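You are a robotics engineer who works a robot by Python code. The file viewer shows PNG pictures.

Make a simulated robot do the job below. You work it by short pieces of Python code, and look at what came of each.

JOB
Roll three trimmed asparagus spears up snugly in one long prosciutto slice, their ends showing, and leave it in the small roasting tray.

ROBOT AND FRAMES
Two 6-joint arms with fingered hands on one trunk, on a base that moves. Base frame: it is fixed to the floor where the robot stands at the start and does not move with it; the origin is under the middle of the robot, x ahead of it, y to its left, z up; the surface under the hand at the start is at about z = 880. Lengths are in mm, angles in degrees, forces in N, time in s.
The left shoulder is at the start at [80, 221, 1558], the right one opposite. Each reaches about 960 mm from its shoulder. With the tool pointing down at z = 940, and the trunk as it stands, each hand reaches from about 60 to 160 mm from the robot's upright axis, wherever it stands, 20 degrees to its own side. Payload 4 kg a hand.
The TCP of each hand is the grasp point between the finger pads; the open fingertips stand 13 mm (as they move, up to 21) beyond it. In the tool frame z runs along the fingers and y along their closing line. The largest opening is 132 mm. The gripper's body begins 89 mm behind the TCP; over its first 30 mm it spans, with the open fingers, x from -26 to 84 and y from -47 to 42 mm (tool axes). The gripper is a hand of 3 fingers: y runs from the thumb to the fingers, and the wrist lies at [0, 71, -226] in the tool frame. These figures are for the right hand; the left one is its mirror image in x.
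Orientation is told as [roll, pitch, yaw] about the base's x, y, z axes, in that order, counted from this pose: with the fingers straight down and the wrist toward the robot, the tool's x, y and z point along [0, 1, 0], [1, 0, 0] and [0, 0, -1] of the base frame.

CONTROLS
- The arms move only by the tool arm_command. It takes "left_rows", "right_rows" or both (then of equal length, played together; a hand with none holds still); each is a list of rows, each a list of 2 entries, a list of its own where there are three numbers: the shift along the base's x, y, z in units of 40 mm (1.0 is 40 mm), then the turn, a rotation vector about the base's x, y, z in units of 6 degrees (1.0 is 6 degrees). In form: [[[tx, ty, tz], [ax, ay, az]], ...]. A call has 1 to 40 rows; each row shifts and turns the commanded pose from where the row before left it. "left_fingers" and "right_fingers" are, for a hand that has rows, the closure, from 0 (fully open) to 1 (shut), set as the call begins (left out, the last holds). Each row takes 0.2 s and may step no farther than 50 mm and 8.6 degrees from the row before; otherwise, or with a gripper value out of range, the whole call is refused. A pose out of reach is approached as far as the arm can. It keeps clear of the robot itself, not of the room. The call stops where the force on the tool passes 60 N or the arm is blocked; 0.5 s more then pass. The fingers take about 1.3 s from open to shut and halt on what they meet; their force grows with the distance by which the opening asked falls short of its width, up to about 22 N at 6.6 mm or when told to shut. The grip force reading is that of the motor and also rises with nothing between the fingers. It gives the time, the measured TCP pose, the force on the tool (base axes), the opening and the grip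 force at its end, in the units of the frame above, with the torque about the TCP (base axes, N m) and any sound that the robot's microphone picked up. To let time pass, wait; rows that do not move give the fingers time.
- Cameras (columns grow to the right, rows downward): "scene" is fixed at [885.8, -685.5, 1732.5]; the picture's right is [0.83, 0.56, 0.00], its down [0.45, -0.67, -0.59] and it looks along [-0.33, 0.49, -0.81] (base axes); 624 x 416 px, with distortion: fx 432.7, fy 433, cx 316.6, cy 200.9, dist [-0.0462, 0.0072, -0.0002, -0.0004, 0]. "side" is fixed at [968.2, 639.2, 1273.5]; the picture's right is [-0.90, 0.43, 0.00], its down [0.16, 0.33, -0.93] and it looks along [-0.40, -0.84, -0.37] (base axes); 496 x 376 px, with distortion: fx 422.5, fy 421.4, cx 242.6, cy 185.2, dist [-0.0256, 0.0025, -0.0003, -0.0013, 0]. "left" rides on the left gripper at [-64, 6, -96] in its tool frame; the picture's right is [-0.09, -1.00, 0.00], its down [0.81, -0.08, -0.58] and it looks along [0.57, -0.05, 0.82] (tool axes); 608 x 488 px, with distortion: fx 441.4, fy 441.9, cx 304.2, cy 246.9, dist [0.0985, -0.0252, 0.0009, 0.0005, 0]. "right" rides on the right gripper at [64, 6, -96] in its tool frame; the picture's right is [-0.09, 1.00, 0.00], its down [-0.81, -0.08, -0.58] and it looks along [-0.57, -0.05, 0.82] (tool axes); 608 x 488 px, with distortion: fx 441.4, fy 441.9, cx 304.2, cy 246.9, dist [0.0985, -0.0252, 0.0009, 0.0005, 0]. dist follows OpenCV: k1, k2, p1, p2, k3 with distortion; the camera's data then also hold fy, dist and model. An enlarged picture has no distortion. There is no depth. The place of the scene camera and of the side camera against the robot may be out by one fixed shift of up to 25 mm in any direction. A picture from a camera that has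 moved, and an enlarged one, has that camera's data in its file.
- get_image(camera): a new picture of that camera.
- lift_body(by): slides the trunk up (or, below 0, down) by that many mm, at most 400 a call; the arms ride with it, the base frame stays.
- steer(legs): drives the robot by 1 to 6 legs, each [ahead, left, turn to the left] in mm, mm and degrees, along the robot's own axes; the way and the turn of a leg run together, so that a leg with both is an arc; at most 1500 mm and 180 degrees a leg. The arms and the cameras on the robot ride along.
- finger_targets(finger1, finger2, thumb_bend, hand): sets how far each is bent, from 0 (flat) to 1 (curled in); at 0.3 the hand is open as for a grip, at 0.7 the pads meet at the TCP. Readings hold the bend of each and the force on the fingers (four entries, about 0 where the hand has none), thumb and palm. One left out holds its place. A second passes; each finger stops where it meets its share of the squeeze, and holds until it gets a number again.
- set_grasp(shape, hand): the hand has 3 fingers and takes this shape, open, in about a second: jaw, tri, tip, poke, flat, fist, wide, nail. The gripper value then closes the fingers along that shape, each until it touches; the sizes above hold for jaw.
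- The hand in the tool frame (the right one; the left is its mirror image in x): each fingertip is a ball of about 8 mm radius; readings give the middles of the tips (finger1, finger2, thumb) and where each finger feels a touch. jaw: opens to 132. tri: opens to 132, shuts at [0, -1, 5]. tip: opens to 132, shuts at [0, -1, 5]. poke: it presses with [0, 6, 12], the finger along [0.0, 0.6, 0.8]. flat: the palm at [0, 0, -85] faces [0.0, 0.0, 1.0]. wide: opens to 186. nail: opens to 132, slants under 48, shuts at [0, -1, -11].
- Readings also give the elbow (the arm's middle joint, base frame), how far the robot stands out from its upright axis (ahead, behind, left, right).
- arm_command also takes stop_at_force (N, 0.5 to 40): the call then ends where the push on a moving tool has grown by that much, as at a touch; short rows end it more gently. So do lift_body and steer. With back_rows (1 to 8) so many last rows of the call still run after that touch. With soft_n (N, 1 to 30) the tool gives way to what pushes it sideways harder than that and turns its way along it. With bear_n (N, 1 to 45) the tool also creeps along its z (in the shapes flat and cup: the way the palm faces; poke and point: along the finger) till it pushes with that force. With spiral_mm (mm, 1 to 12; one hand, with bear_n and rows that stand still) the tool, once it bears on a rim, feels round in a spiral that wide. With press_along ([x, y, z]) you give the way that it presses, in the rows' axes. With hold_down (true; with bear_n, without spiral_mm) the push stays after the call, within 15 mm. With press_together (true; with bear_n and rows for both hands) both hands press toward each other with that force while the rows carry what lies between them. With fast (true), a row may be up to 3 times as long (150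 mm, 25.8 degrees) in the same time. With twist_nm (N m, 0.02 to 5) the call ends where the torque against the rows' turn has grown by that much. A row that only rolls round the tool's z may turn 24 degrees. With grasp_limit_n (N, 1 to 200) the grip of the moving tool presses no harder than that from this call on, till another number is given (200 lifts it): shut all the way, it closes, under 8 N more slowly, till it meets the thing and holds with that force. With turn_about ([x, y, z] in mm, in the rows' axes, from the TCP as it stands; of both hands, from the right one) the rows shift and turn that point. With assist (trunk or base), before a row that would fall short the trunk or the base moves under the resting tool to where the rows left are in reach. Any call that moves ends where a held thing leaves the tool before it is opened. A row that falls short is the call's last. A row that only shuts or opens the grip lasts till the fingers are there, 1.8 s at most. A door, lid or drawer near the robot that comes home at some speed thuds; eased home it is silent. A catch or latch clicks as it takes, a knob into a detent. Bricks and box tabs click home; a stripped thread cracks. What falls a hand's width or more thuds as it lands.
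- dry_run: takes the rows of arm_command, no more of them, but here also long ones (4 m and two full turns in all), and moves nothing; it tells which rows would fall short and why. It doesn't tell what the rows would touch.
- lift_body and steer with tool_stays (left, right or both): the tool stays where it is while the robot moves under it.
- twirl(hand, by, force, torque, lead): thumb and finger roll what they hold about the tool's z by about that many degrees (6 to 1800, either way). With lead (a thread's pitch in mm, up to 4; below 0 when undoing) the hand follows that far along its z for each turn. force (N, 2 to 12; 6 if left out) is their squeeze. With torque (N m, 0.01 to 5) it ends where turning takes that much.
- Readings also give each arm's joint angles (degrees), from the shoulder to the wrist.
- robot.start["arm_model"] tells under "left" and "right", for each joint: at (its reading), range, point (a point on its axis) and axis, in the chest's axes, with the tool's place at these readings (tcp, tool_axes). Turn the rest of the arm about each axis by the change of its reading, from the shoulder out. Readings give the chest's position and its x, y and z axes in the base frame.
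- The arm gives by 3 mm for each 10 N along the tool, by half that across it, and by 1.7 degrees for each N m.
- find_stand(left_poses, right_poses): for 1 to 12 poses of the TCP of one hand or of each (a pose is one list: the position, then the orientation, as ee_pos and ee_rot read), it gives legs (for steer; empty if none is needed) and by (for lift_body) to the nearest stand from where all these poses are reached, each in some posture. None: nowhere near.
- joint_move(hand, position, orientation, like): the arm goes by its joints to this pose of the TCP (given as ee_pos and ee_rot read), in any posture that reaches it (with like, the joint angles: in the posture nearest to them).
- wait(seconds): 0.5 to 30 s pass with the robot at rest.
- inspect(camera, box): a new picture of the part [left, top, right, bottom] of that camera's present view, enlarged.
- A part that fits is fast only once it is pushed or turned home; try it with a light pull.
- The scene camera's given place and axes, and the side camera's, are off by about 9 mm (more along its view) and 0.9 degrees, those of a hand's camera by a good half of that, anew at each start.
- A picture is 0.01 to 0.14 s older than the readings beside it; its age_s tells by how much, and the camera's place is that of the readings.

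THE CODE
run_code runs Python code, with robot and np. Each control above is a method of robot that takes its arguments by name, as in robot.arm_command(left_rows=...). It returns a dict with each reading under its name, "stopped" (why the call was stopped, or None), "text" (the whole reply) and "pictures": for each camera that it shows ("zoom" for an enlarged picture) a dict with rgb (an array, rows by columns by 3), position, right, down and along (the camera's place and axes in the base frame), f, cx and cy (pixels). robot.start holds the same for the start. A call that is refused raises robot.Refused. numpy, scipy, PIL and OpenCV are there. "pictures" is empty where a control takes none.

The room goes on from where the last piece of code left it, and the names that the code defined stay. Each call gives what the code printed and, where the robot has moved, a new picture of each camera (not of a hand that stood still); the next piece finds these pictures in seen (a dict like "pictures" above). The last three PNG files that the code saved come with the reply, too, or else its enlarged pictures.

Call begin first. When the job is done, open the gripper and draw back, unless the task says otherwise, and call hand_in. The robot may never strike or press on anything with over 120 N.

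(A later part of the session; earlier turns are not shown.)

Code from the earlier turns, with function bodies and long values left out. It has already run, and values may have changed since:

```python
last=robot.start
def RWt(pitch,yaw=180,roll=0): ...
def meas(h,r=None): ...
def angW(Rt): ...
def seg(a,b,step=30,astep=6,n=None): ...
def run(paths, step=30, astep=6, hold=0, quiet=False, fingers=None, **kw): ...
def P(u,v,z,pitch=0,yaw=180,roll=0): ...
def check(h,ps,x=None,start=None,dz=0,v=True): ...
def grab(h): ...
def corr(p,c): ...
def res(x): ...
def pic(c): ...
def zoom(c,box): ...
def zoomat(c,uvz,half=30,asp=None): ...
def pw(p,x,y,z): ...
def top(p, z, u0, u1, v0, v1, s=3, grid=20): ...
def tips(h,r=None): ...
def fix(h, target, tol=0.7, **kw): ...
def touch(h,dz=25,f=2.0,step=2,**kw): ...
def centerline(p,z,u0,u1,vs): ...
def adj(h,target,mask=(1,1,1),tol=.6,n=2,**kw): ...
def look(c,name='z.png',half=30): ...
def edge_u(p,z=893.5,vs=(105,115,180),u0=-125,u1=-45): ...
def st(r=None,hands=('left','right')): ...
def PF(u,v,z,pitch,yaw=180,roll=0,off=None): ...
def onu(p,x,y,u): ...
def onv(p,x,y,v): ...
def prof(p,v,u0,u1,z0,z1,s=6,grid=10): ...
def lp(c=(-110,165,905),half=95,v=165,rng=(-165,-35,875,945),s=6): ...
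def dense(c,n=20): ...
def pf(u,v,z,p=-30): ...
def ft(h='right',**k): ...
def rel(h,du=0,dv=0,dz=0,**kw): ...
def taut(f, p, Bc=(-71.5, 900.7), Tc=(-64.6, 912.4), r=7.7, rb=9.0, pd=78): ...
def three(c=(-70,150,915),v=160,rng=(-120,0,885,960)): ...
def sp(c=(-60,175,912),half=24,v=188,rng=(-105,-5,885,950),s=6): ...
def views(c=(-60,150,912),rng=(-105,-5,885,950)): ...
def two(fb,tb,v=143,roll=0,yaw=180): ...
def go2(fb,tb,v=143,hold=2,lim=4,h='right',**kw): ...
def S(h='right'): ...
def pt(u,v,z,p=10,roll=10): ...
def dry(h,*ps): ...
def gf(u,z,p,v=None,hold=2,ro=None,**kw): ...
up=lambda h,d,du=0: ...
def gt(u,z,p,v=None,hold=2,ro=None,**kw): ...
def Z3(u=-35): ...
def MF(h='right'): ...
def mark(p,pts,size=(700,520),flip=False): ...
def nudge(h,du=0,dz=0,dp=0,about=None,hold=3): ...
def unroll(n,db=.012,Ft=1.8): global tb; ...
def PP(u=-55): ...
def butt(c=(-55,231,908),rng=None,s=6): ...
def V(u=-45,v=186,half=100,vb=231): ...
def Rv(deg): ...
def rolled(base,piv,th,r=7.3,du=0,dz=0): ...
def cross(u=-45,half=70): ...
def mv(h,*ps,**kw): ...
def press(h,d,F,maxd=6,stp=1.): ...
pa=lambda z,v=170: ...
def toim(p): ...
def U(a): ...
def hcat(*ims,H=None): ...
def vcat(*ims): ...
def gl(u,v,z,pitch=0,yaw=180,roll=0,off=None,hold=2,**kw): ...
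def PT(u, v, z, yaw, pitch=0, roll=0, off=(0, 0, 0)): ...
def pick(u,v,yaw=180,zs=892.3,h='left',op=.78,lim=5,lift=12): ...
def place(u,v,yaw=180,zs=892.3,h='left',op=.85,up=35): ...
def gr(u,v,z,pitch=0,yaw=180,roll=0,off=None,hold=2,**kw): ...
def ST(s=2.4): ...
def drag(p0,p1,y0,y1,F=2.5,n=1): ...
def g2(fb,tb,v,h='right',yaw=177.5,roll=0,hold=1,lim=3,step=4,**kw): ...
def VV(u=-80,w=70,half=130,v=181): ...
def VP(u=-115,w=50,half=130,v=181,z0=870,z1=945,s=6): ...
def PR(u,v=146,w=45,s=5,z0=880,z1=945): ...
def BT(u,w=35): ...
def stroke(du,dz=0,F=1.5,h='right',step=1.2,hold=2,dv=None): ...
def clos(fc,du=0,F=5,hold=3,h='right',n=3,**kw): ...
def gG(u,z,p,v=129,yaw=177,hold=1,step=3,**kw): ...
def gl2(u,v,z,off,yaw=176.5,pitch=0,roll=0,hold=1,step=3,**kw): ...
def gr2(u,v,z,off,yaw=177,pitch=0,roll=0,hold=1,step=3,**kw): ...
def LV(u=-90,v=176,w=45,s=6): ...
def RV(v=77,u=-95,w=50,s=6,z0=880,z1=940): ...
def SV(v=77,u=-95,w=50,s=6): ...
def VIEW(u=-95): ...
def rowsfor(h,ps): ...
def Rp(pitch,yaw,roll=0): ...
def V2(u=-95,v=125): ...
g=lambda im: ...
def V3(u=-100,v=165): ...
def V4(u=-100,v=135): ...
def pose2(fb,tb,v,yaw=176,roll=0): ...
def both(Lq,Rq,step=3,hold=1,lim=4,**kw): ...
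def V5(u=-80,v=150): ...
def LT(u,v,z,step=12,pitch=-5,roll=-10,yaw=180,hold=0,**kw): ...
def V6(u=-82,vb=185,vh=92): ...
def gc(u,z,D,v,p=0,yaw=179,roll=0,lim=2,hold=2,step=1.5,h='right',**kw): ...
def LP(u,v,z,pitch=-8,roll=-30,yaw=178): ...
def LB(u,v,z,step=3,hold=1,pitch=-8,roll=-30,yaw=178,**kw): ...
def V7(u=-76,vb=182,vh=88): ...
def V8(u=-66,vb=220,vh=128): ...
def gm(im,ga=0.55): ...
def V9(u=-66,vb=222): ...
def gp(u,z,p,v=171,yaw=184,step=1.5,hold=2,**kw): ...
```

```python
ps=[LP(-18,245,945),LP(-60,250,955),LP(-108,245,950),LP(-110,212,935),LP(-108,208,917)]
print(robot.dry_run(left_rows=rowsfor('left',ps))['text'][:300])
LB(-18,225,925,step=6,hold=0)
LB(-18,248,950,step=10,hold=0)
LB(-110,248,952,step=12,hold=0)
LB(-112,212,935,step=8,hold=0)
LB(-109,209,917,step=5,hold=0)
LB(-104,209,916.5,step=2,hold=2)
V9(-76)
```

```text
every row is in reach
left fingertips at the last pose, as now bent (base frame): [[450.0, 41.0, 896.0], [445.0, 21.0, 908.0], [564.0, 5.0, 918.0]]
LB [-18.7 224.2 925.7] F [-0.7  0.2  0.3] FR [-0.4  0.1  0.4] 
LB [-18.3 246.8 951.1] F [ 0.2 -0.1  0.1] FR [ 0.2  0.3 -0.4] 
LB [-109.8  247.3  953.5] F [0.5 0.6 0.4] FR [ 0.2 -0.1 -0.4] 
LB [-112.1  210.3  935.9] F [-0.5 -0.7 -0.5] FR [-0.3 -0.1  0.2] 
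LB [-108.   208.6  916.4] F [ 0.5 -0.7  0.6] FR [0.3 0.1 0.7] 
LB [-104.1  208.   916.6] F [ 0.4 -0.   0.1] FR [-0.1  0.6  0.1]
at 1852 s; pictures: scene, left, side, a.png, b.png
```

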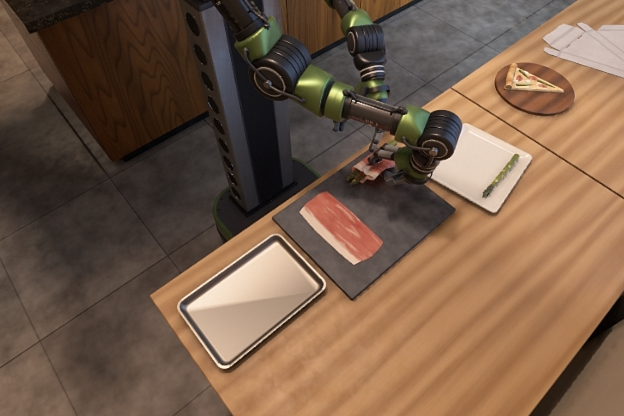

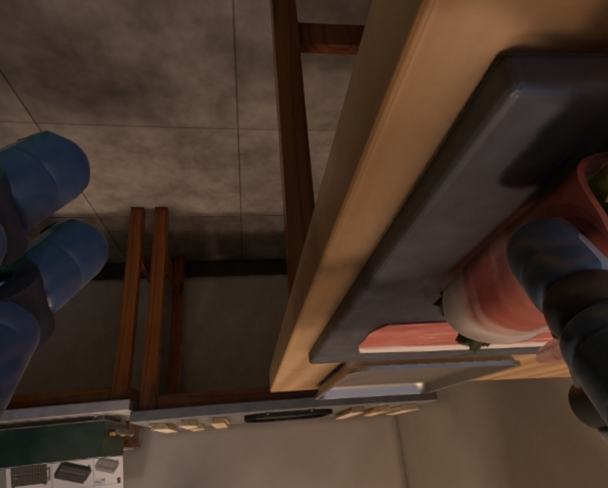

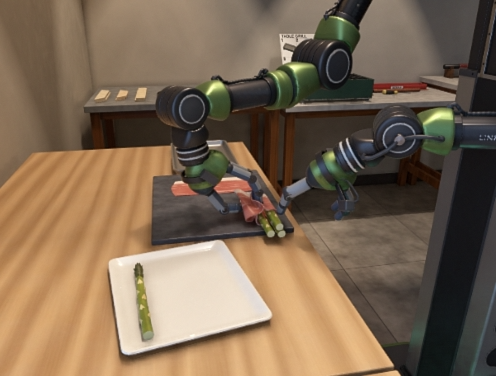

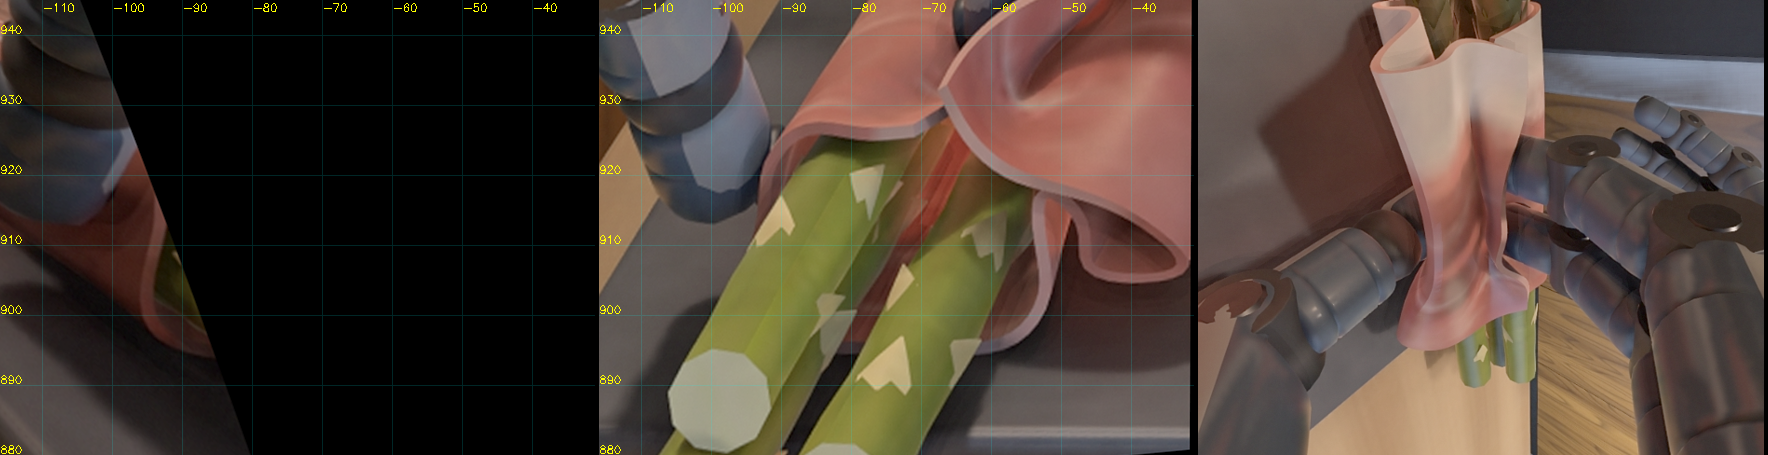

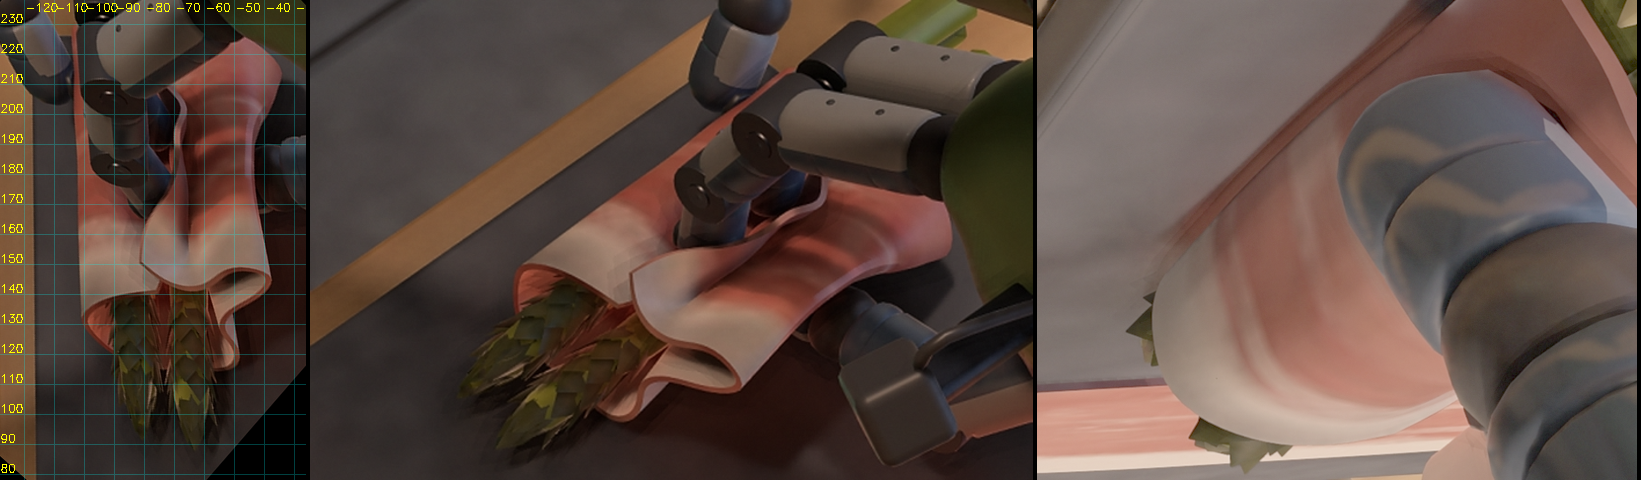

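```python
gp(-54.5,921.5,47,hold=0)
LB(-99.5,209,916.5,step=1.5,hold=0)
gp(-51.5,922,44,hold=0)
LB(-95.5,209,917,step=1.5,hold=0)
LB(-92,209,918,step=1.5,hold=2)
V9(-72)
```

```text
f [-61.3 927.7] t [-46.9 913.9] v 172.3 D 19.9 F None g 0.8 
LB [-100.6  207.5  916.6] F [ 0.4  1.1 -0.4] FR [ 1.   0.8 -0.7] 
f [-59.8 928.4] t [-44.8 915.4] v 172.6 D 19.9 F None g 0.0 
LB [-96.3 207.3 916.7] F [ 0.   0.3 -0.5] FR [ 0.2 -0.3 -0.1] 
LB [-92.8 208.7 918.8] F [-0.2  0.2 -0.2] FR [ 0.8  0.4 -0.8]
at 1857 s; pictures: scene, right, left, side, a.png, b.png
```

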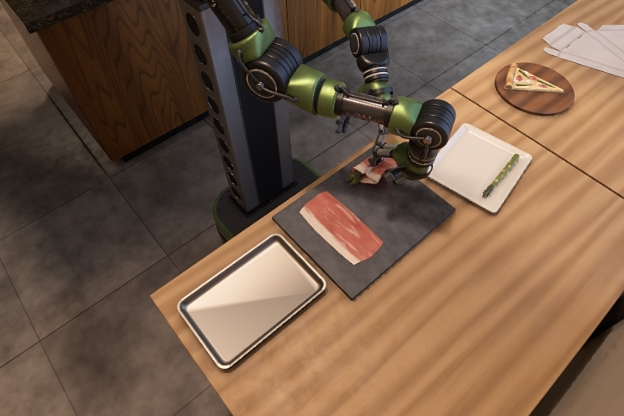

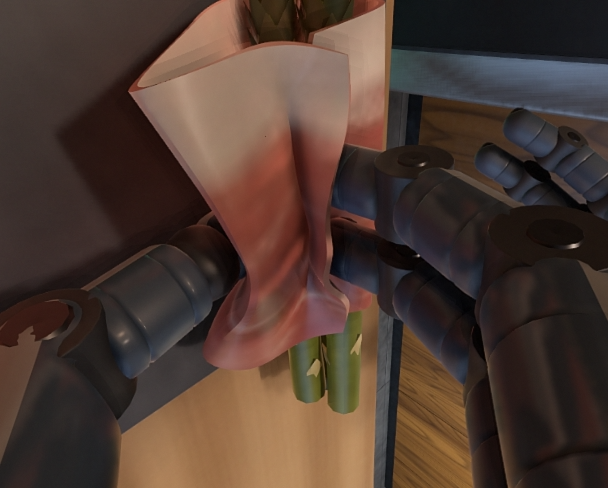

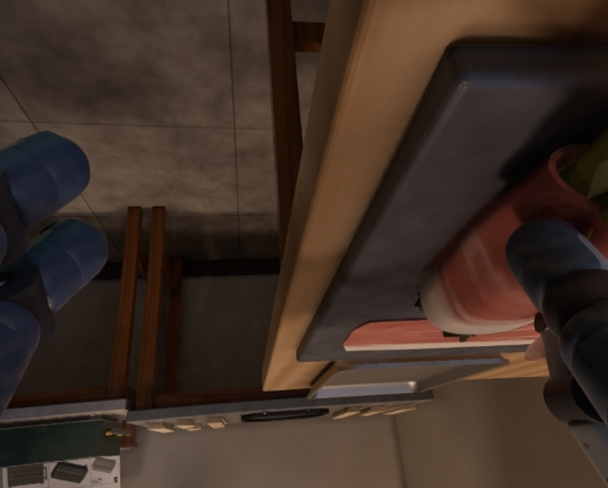

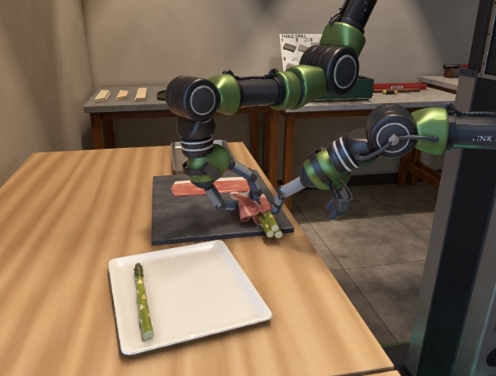

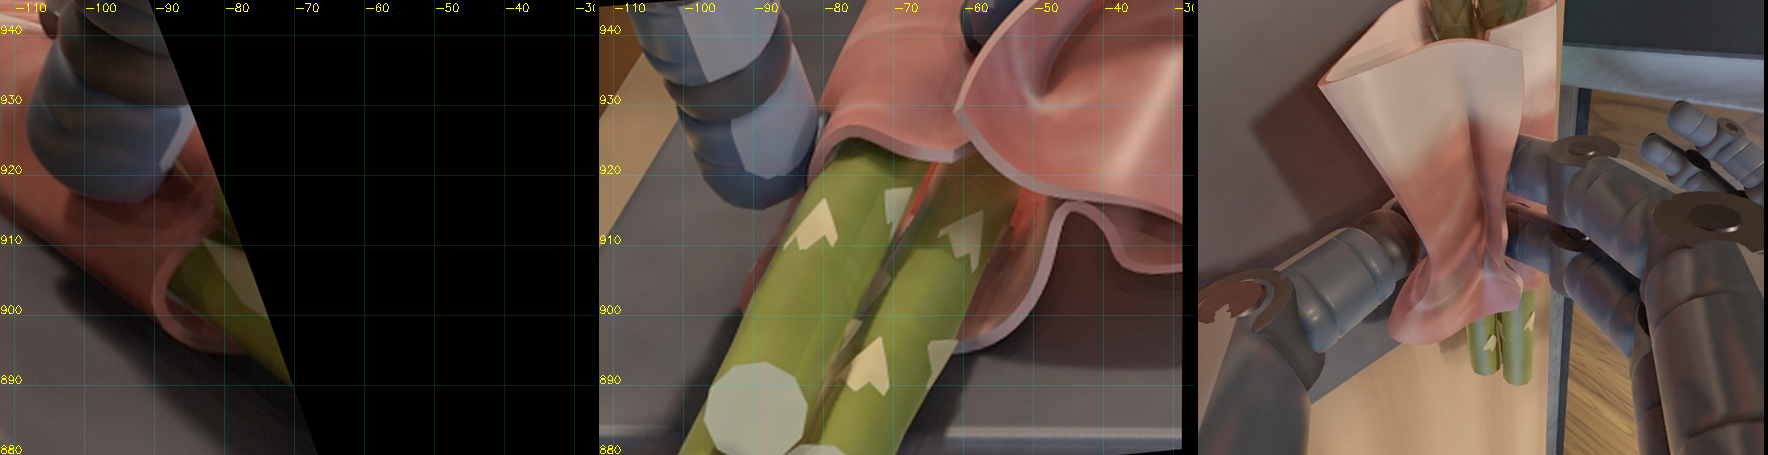

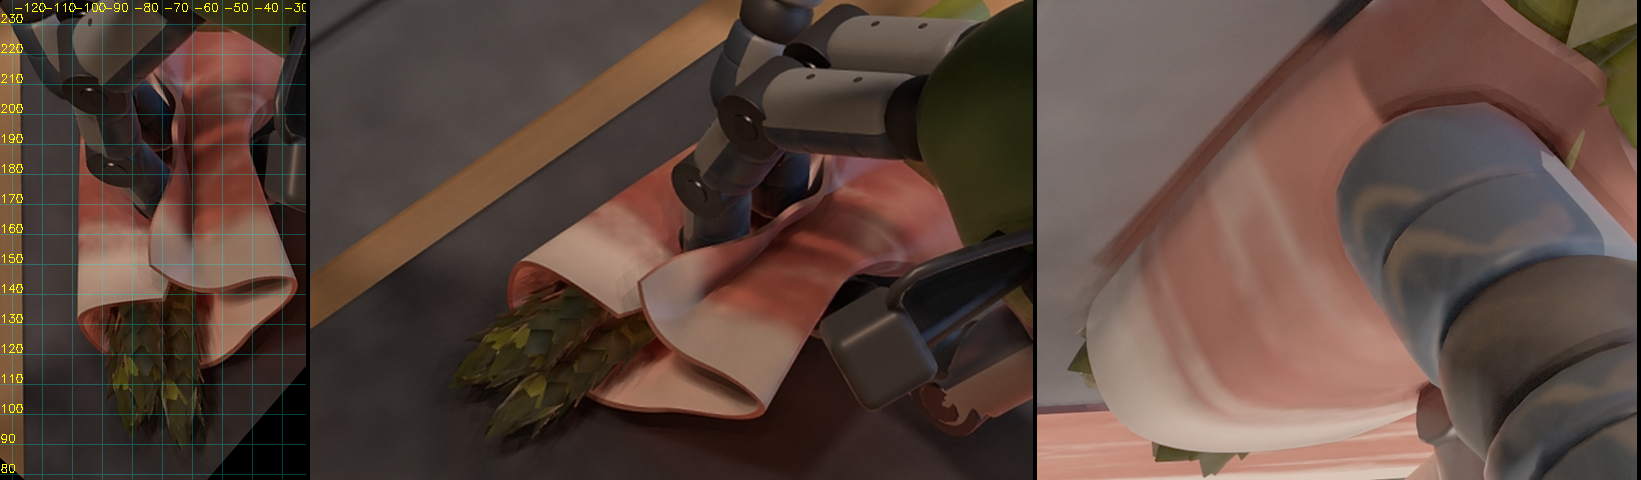

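```python
LB(-97,209,920,step=2,hold=0)
LB(-98,180,919,step=5,hold=0)
LB(-92,179,917,step=2,hold=0)
LB(-89.5,179,916.3,step=1.5,hold=2)
gp(-50.5,919.5,42,hold=2)
V9(-72)
```

```text
LB [-97.3 208.4 920. ] F [ 0.3 -1.2  0.5] FR [-0.1  0.1 -0.3] 
LB [-99.1 179.2 918.8] F [ 0.7 -0.5  1.4] FR [-0.2 -0.4  0.3] 
LB [-92.6 177.5 916.8] F [-0.5 -0.   0.2] FR [ 0.1  0.1 -1.5] 
LB [-91.1 179.6 917.5] F [-1.   0.3  1.6] FR [0.6 0.4 0. ] 
f [-57.5 923.9] t [-42.1 911.4] v 171.9 D 19.9 F [0.1 0.4 0. ] g 0.5
at 1863 s; pictures: scene, left, side, a.png, b.png
```

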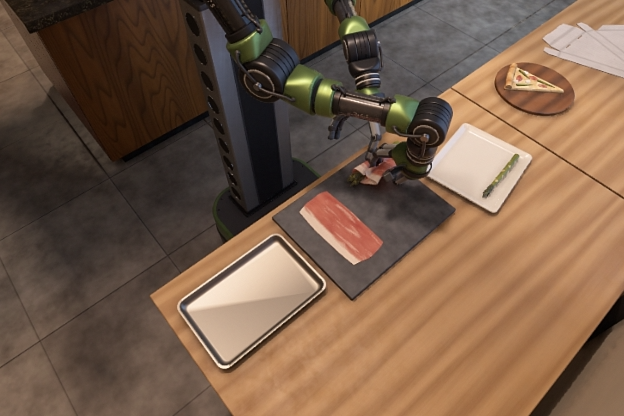

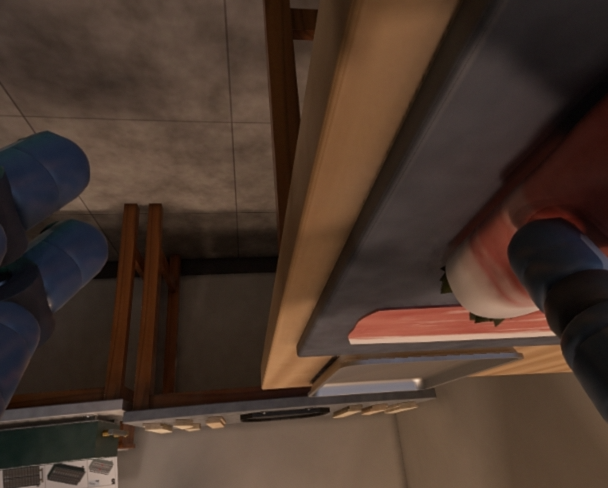

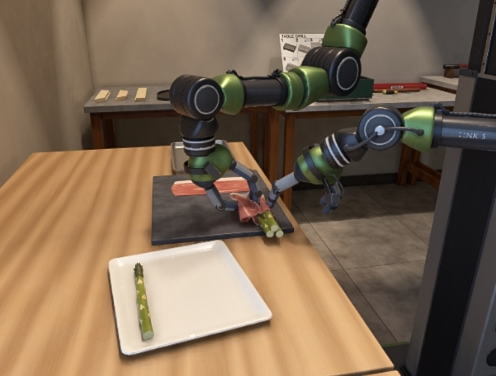

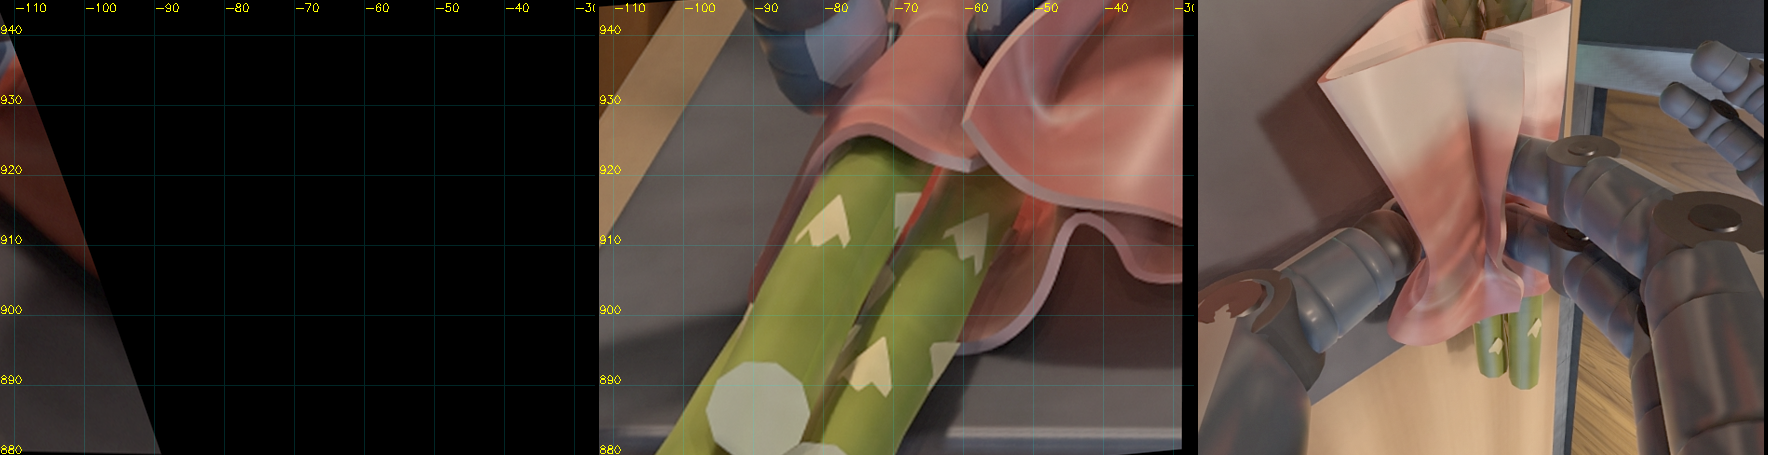

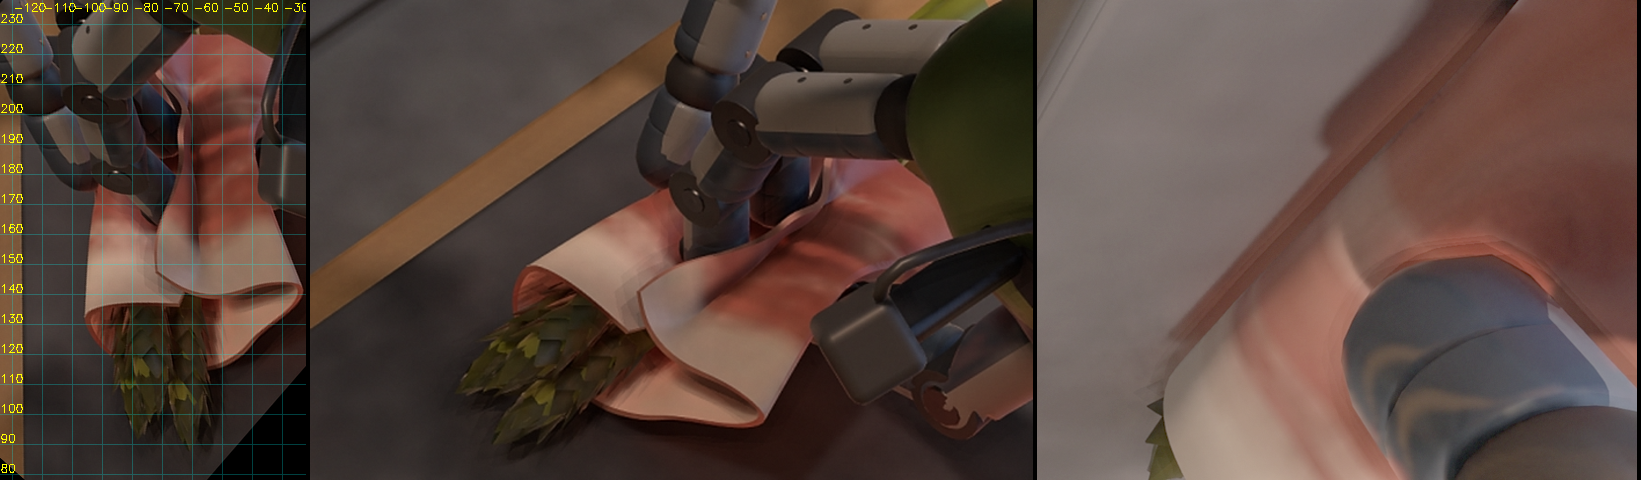

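```python
gp(-53.5,919.8,50,hold=1)
gp(-55.5,920.3,54,hold=2)
gp(-58,921.8,54,hold=3)
V9(-72)
```

```text
f [-59.4 926.5] t [-45.8 912. ] v 171.2 D 19.9 F None g 0.5 
f [-63.3 927.3] t [-50.4 911.1] v 170.4 D 20.7 F [ 0.9 -0.1  0.3] g 0.5 
f [-64.9 927.6] t [-52.1 910.5] v 171.0 D 21.3 F [2.3 0.4 0.1] g 0.7
at 1869 s; pictures: scene, right, side, a.png, b.png
```

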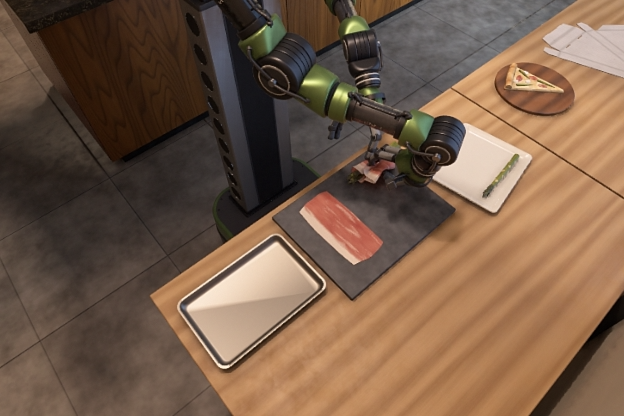

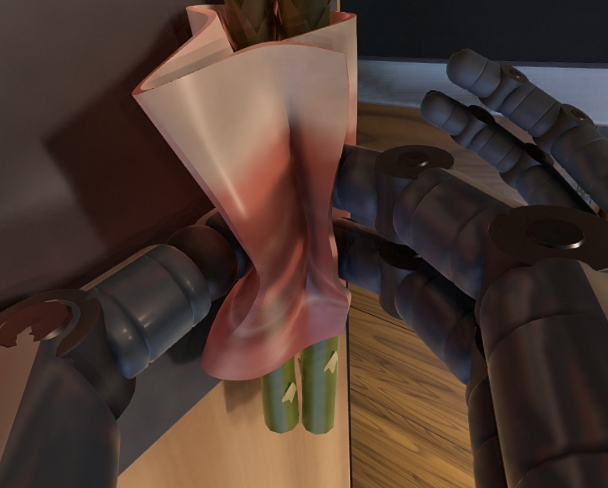

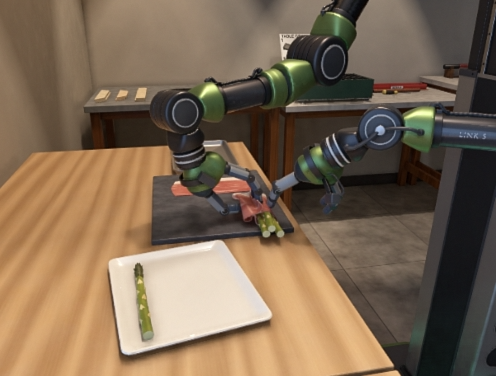

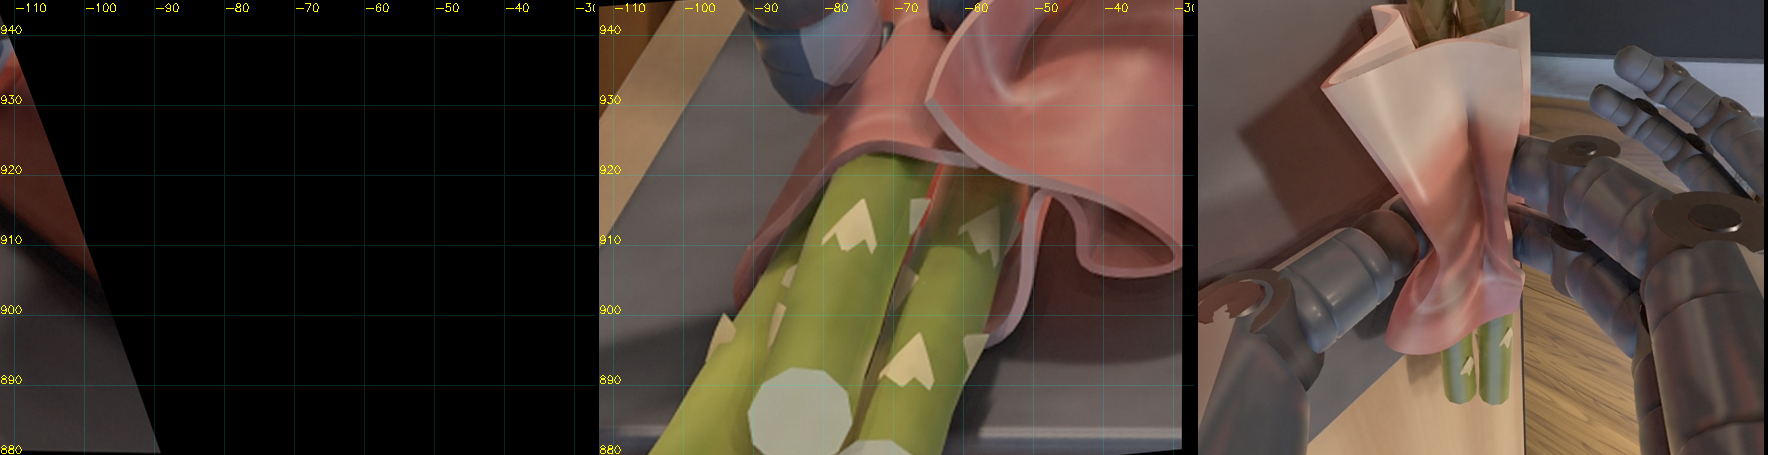

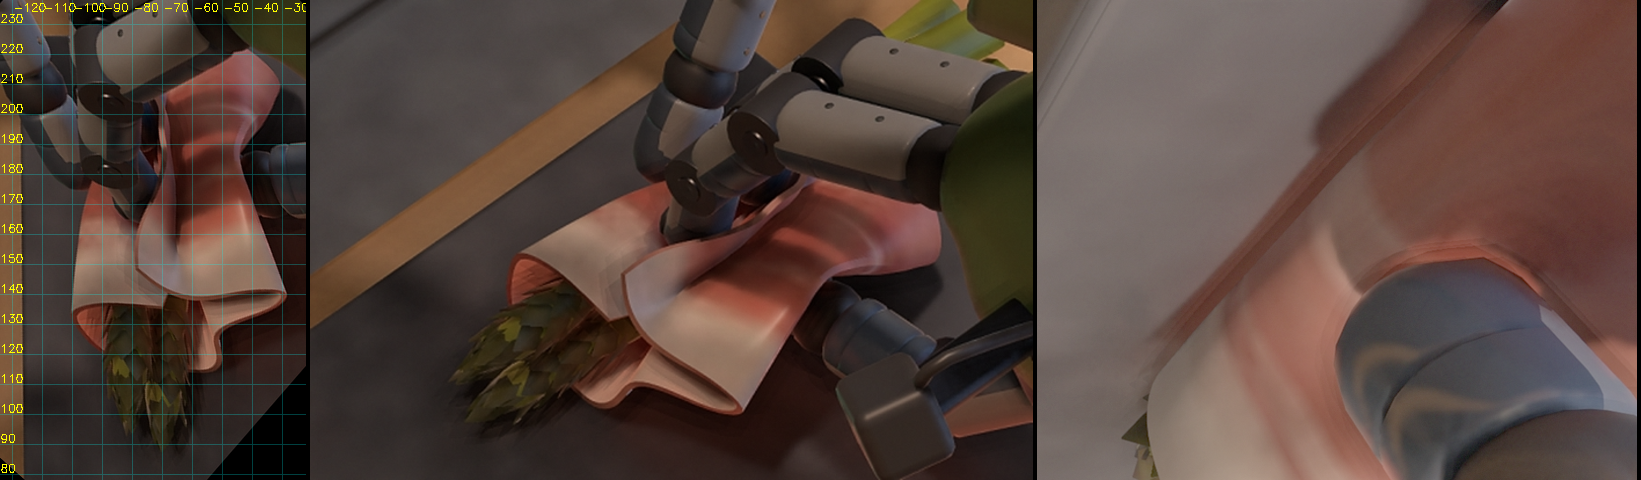

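```python
c_=zoomat('side',(-72,268,908),18)
hcat(prof(c_,268,-110,-30,880,940,s=7),gm(zoomat('side',(-58,205,918),12)['rgb'],.5),gm(zoomat('right',(-62,140,915),110)['rgb'],.6),H=440).save('a.png')
print(last['right_fingertips'],last['right_bend'],tips('right'),tips('left')[2])
```

```text
[[12.1, 8.9, 5.0], [-12.7, 10.6, 4.7], [-0.3, -11.5, 4.5]] [0.7, 0.69, 0.68] [[-63.6 157.8 926.8]
 [-66.1 182.5 928.3]
 [-52.1 171.  910.5]] [-90.4 178.3 918.5]
at 1869 s; pictures: a.png
```

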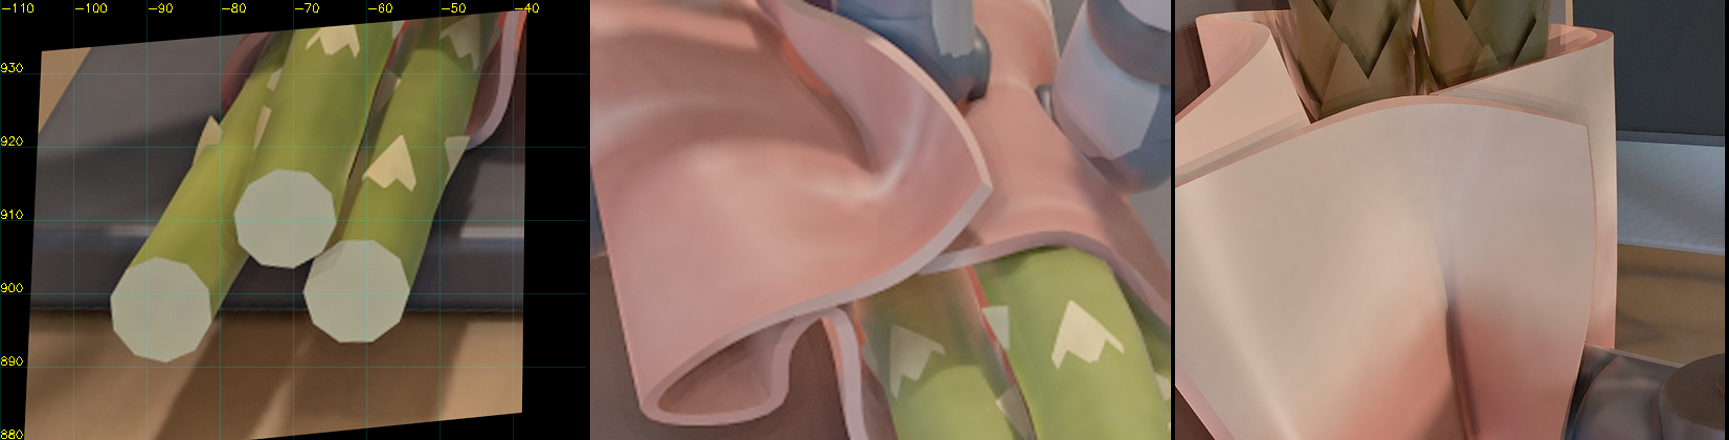

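```python
r=robot.finger_targets(finger1=0.59,finger2=0.59,hand='right'); last=r
print(r['text'][:600]); S('right'); print(r['right_fingertips'])
V9(-72)
```

```text
clock: 1870.6
left_ee_pos: [515.3, -11.1, 913.1]
left_ee_rot: [30.6, 7.2, 167.0]
left_ft_force: [-1.9, 0.5, 3.0]
left_mean force: [-1.61, 0.34, 3.25]
left_torque: [-0.04, -0.17, 0.0]
left_width: 102.7
left_finger_force: 0.0
left_shape: jaw
left_bend: [0.39, 0.39, 0.39]
left_finger forces: [0.0, 0.1, 0.0, 0.0, 1.8, 0.0]
left_fingertips: [[-11.7, 60.3, 5.1], [12.1, 58.3, 5.3], [-0.6, -60.5, 3.4]]
left_touch: [-, -, [-5.7, -67.0, 12.1]]
left_joint angles: [-30.2, -28.0, 0.0, 117.4, -5.7, -34.4, -135.1]
left_elbow: [206.1, 366.4, 1138.9]
right_ee_pos: [605.7, -43.0, 922.4]
right_ee_rot: [0.6, -54.
f [-71.9 937. ] t [-52.2 910.4] v 170.9 F [2.2 0.1 0.9] ff [0.  0.2 0.  0.  0.  0. ] bend [0.62, 0.61, 0.68] None
[[12.0, 20.8, 5.0], [-12.5, 22.3, 4.9], [-0.3, -11.5, 4.5]]
at 1871 s; pictures: scene, right, side, a.png, b.png
```

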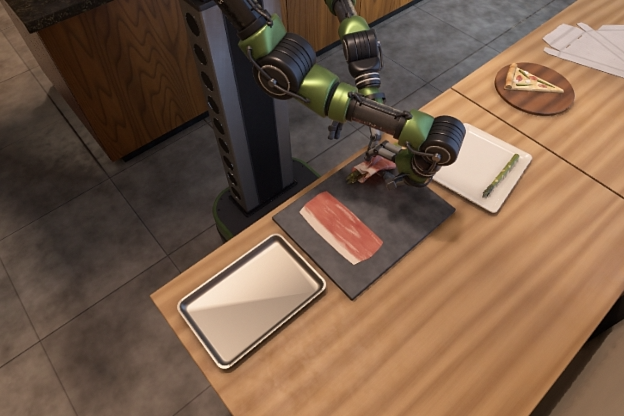

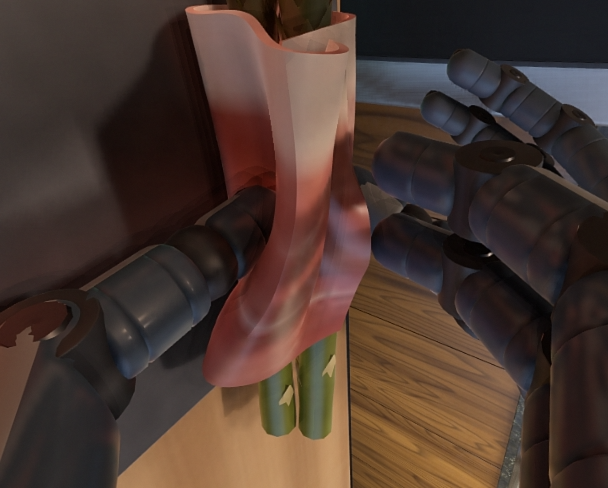

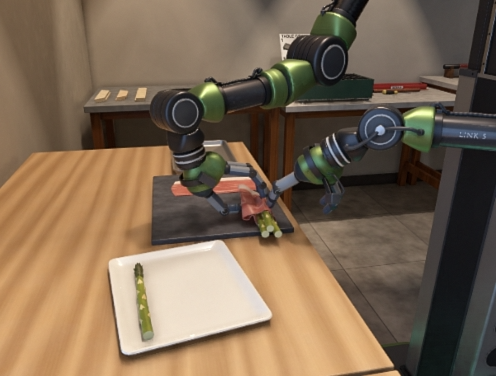

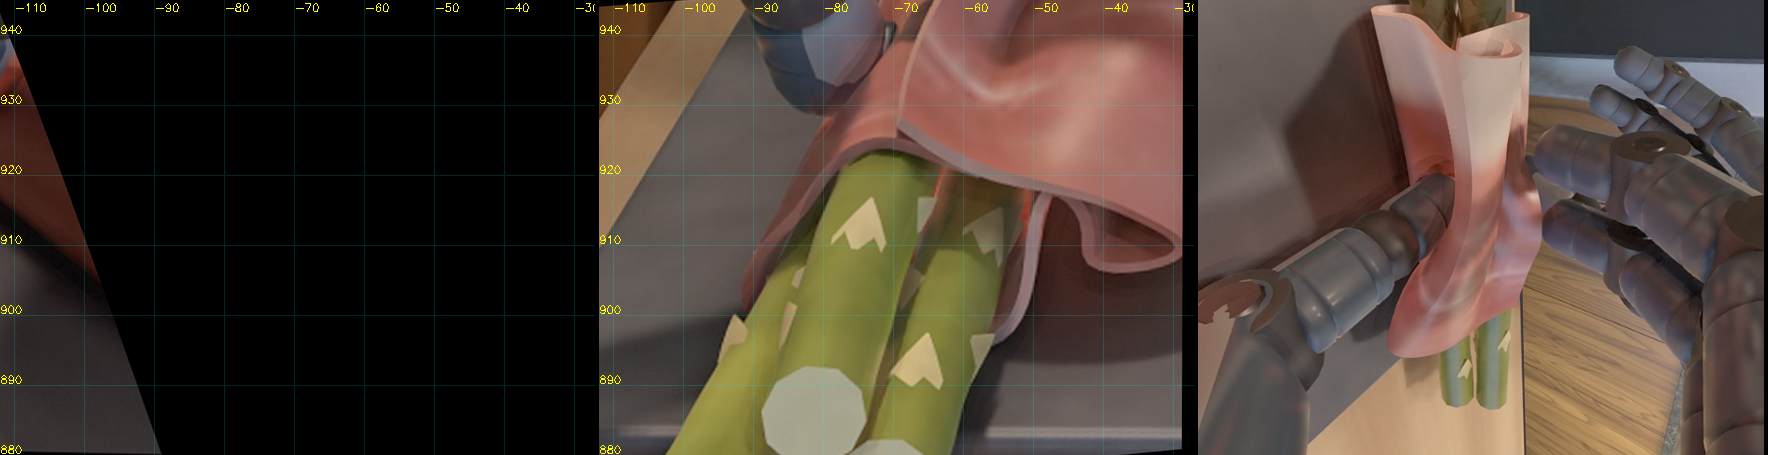

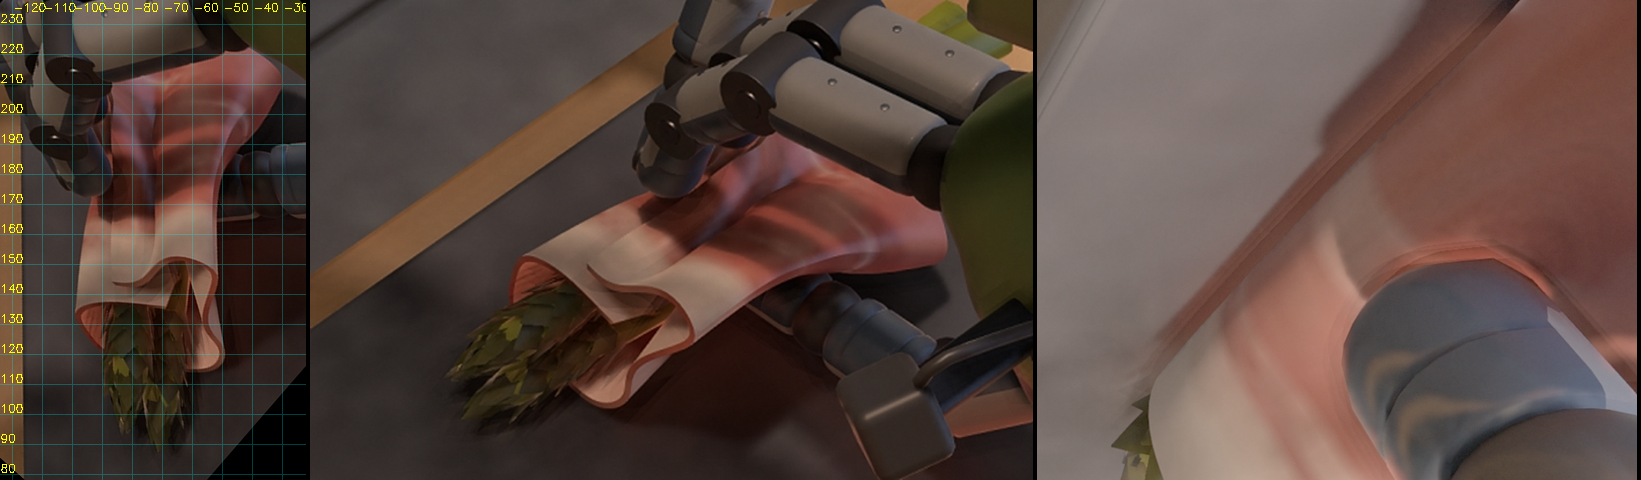

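```python
hcat(gm(zoomat('scene',(-64,140,918),9)['rgb'],.45),gm(zoomat('right',(-62,135,920),70)['rgb'],.6),gm(zoomat('side',(-58,200,918),10)['rgb'],.5),H=440).save('a.png')
```

```text
at 1872 s; pictures: a.png
```

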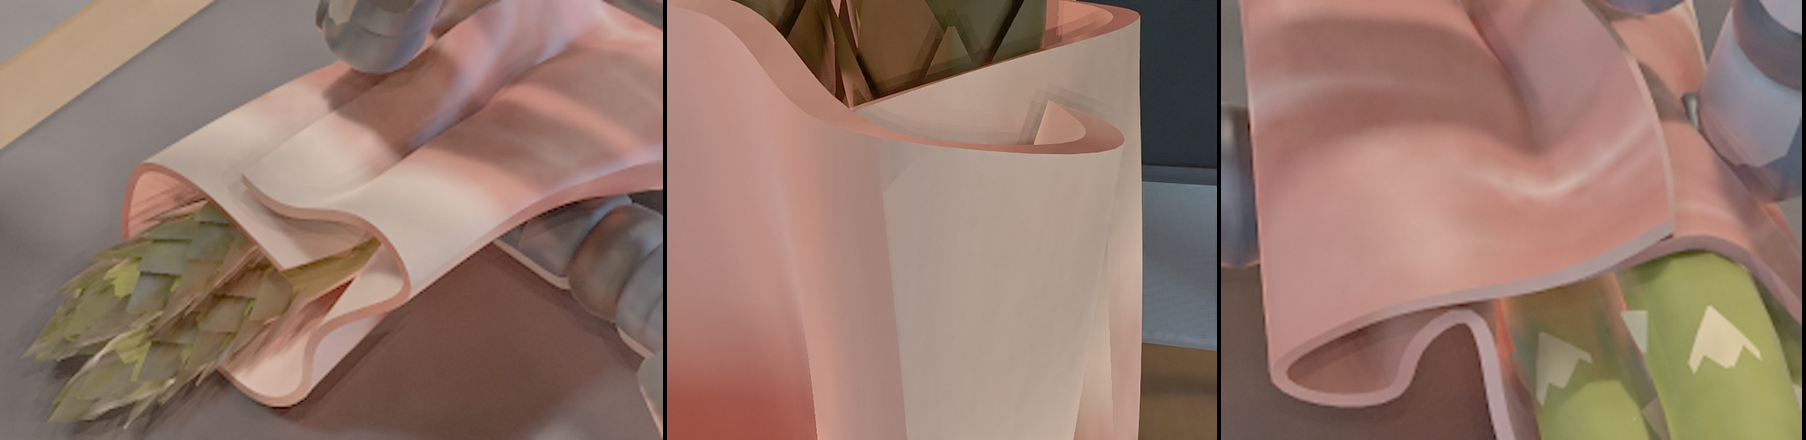

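```python
def RT(u,z,p,v=171,yaw=184,step=1.5,hold=2,off=None,**kw):
    off=off if off is not None else (-0.3,-11.5,4.5)
    r=mv('right',PT(u,v,z,yaw,p,0,off=off),hold=hold,quiet=True,step=step,**kw)
    t=tips('right');F=MF('right');f=t[:2].mean(0)
    print('f',f[[0,2]].round(1),'t',t[2][[0,2]].round(1),'v',t[2][1].round(1),'F',F,'FL',MF('left'),(r['stopped'] or '')[:40]);return r
RT(-52,914,47,yaw=183)
RT(-52.5,915.3,40,yaw=182)
LB(-96,179,920,step=2,hold=0)
LB(-101,208,917,step=5,hold=0)
LB(-98,208,910,step=2,hold=0)
LB(-94,208,911,step=1.5,hold=2)
S('right')
V9(-72)
```

```text
f [-78.8 940.6] t [-53.3 914. ] v 171.7 F [ 2.7 -0.5  1.2] FL [-3.3  0.6  4.2] 
f [-81.2 937.9] t [-52.8 914.8] v 170.0 F [ 5.3 -1.5  3.1] FL [-6.4  2.1  4.6] 
LB [-94.1 179.6 920. ] F [-1.5  1.6 -0.2] FR [ 2.1 -0.5  0.4] 
LB [-99.5 208.4 916.8] F [0.3 0.3 0.8] FR [ 1.   0.6 -0.3] 
LB [-99.6 207.  910.3] F [0.  0.3 0.7] FR [0.4 0.2 0.4] 
LB [-95.3 206.1 909.6] F [-1.1  0.4  1.1] FR [ 0.5  0.  -0.8] 
f [-82.6 938.4] t [-53.3 915.1] v 171.2 F [ 0.5  0.  -0.8] ff [0.  0.  0.  0.  0.  0.1] bend [0.59, 0.59, 0.68] None
at 1880 s; pictures: scene, right, left, side, a.png, b.png
```

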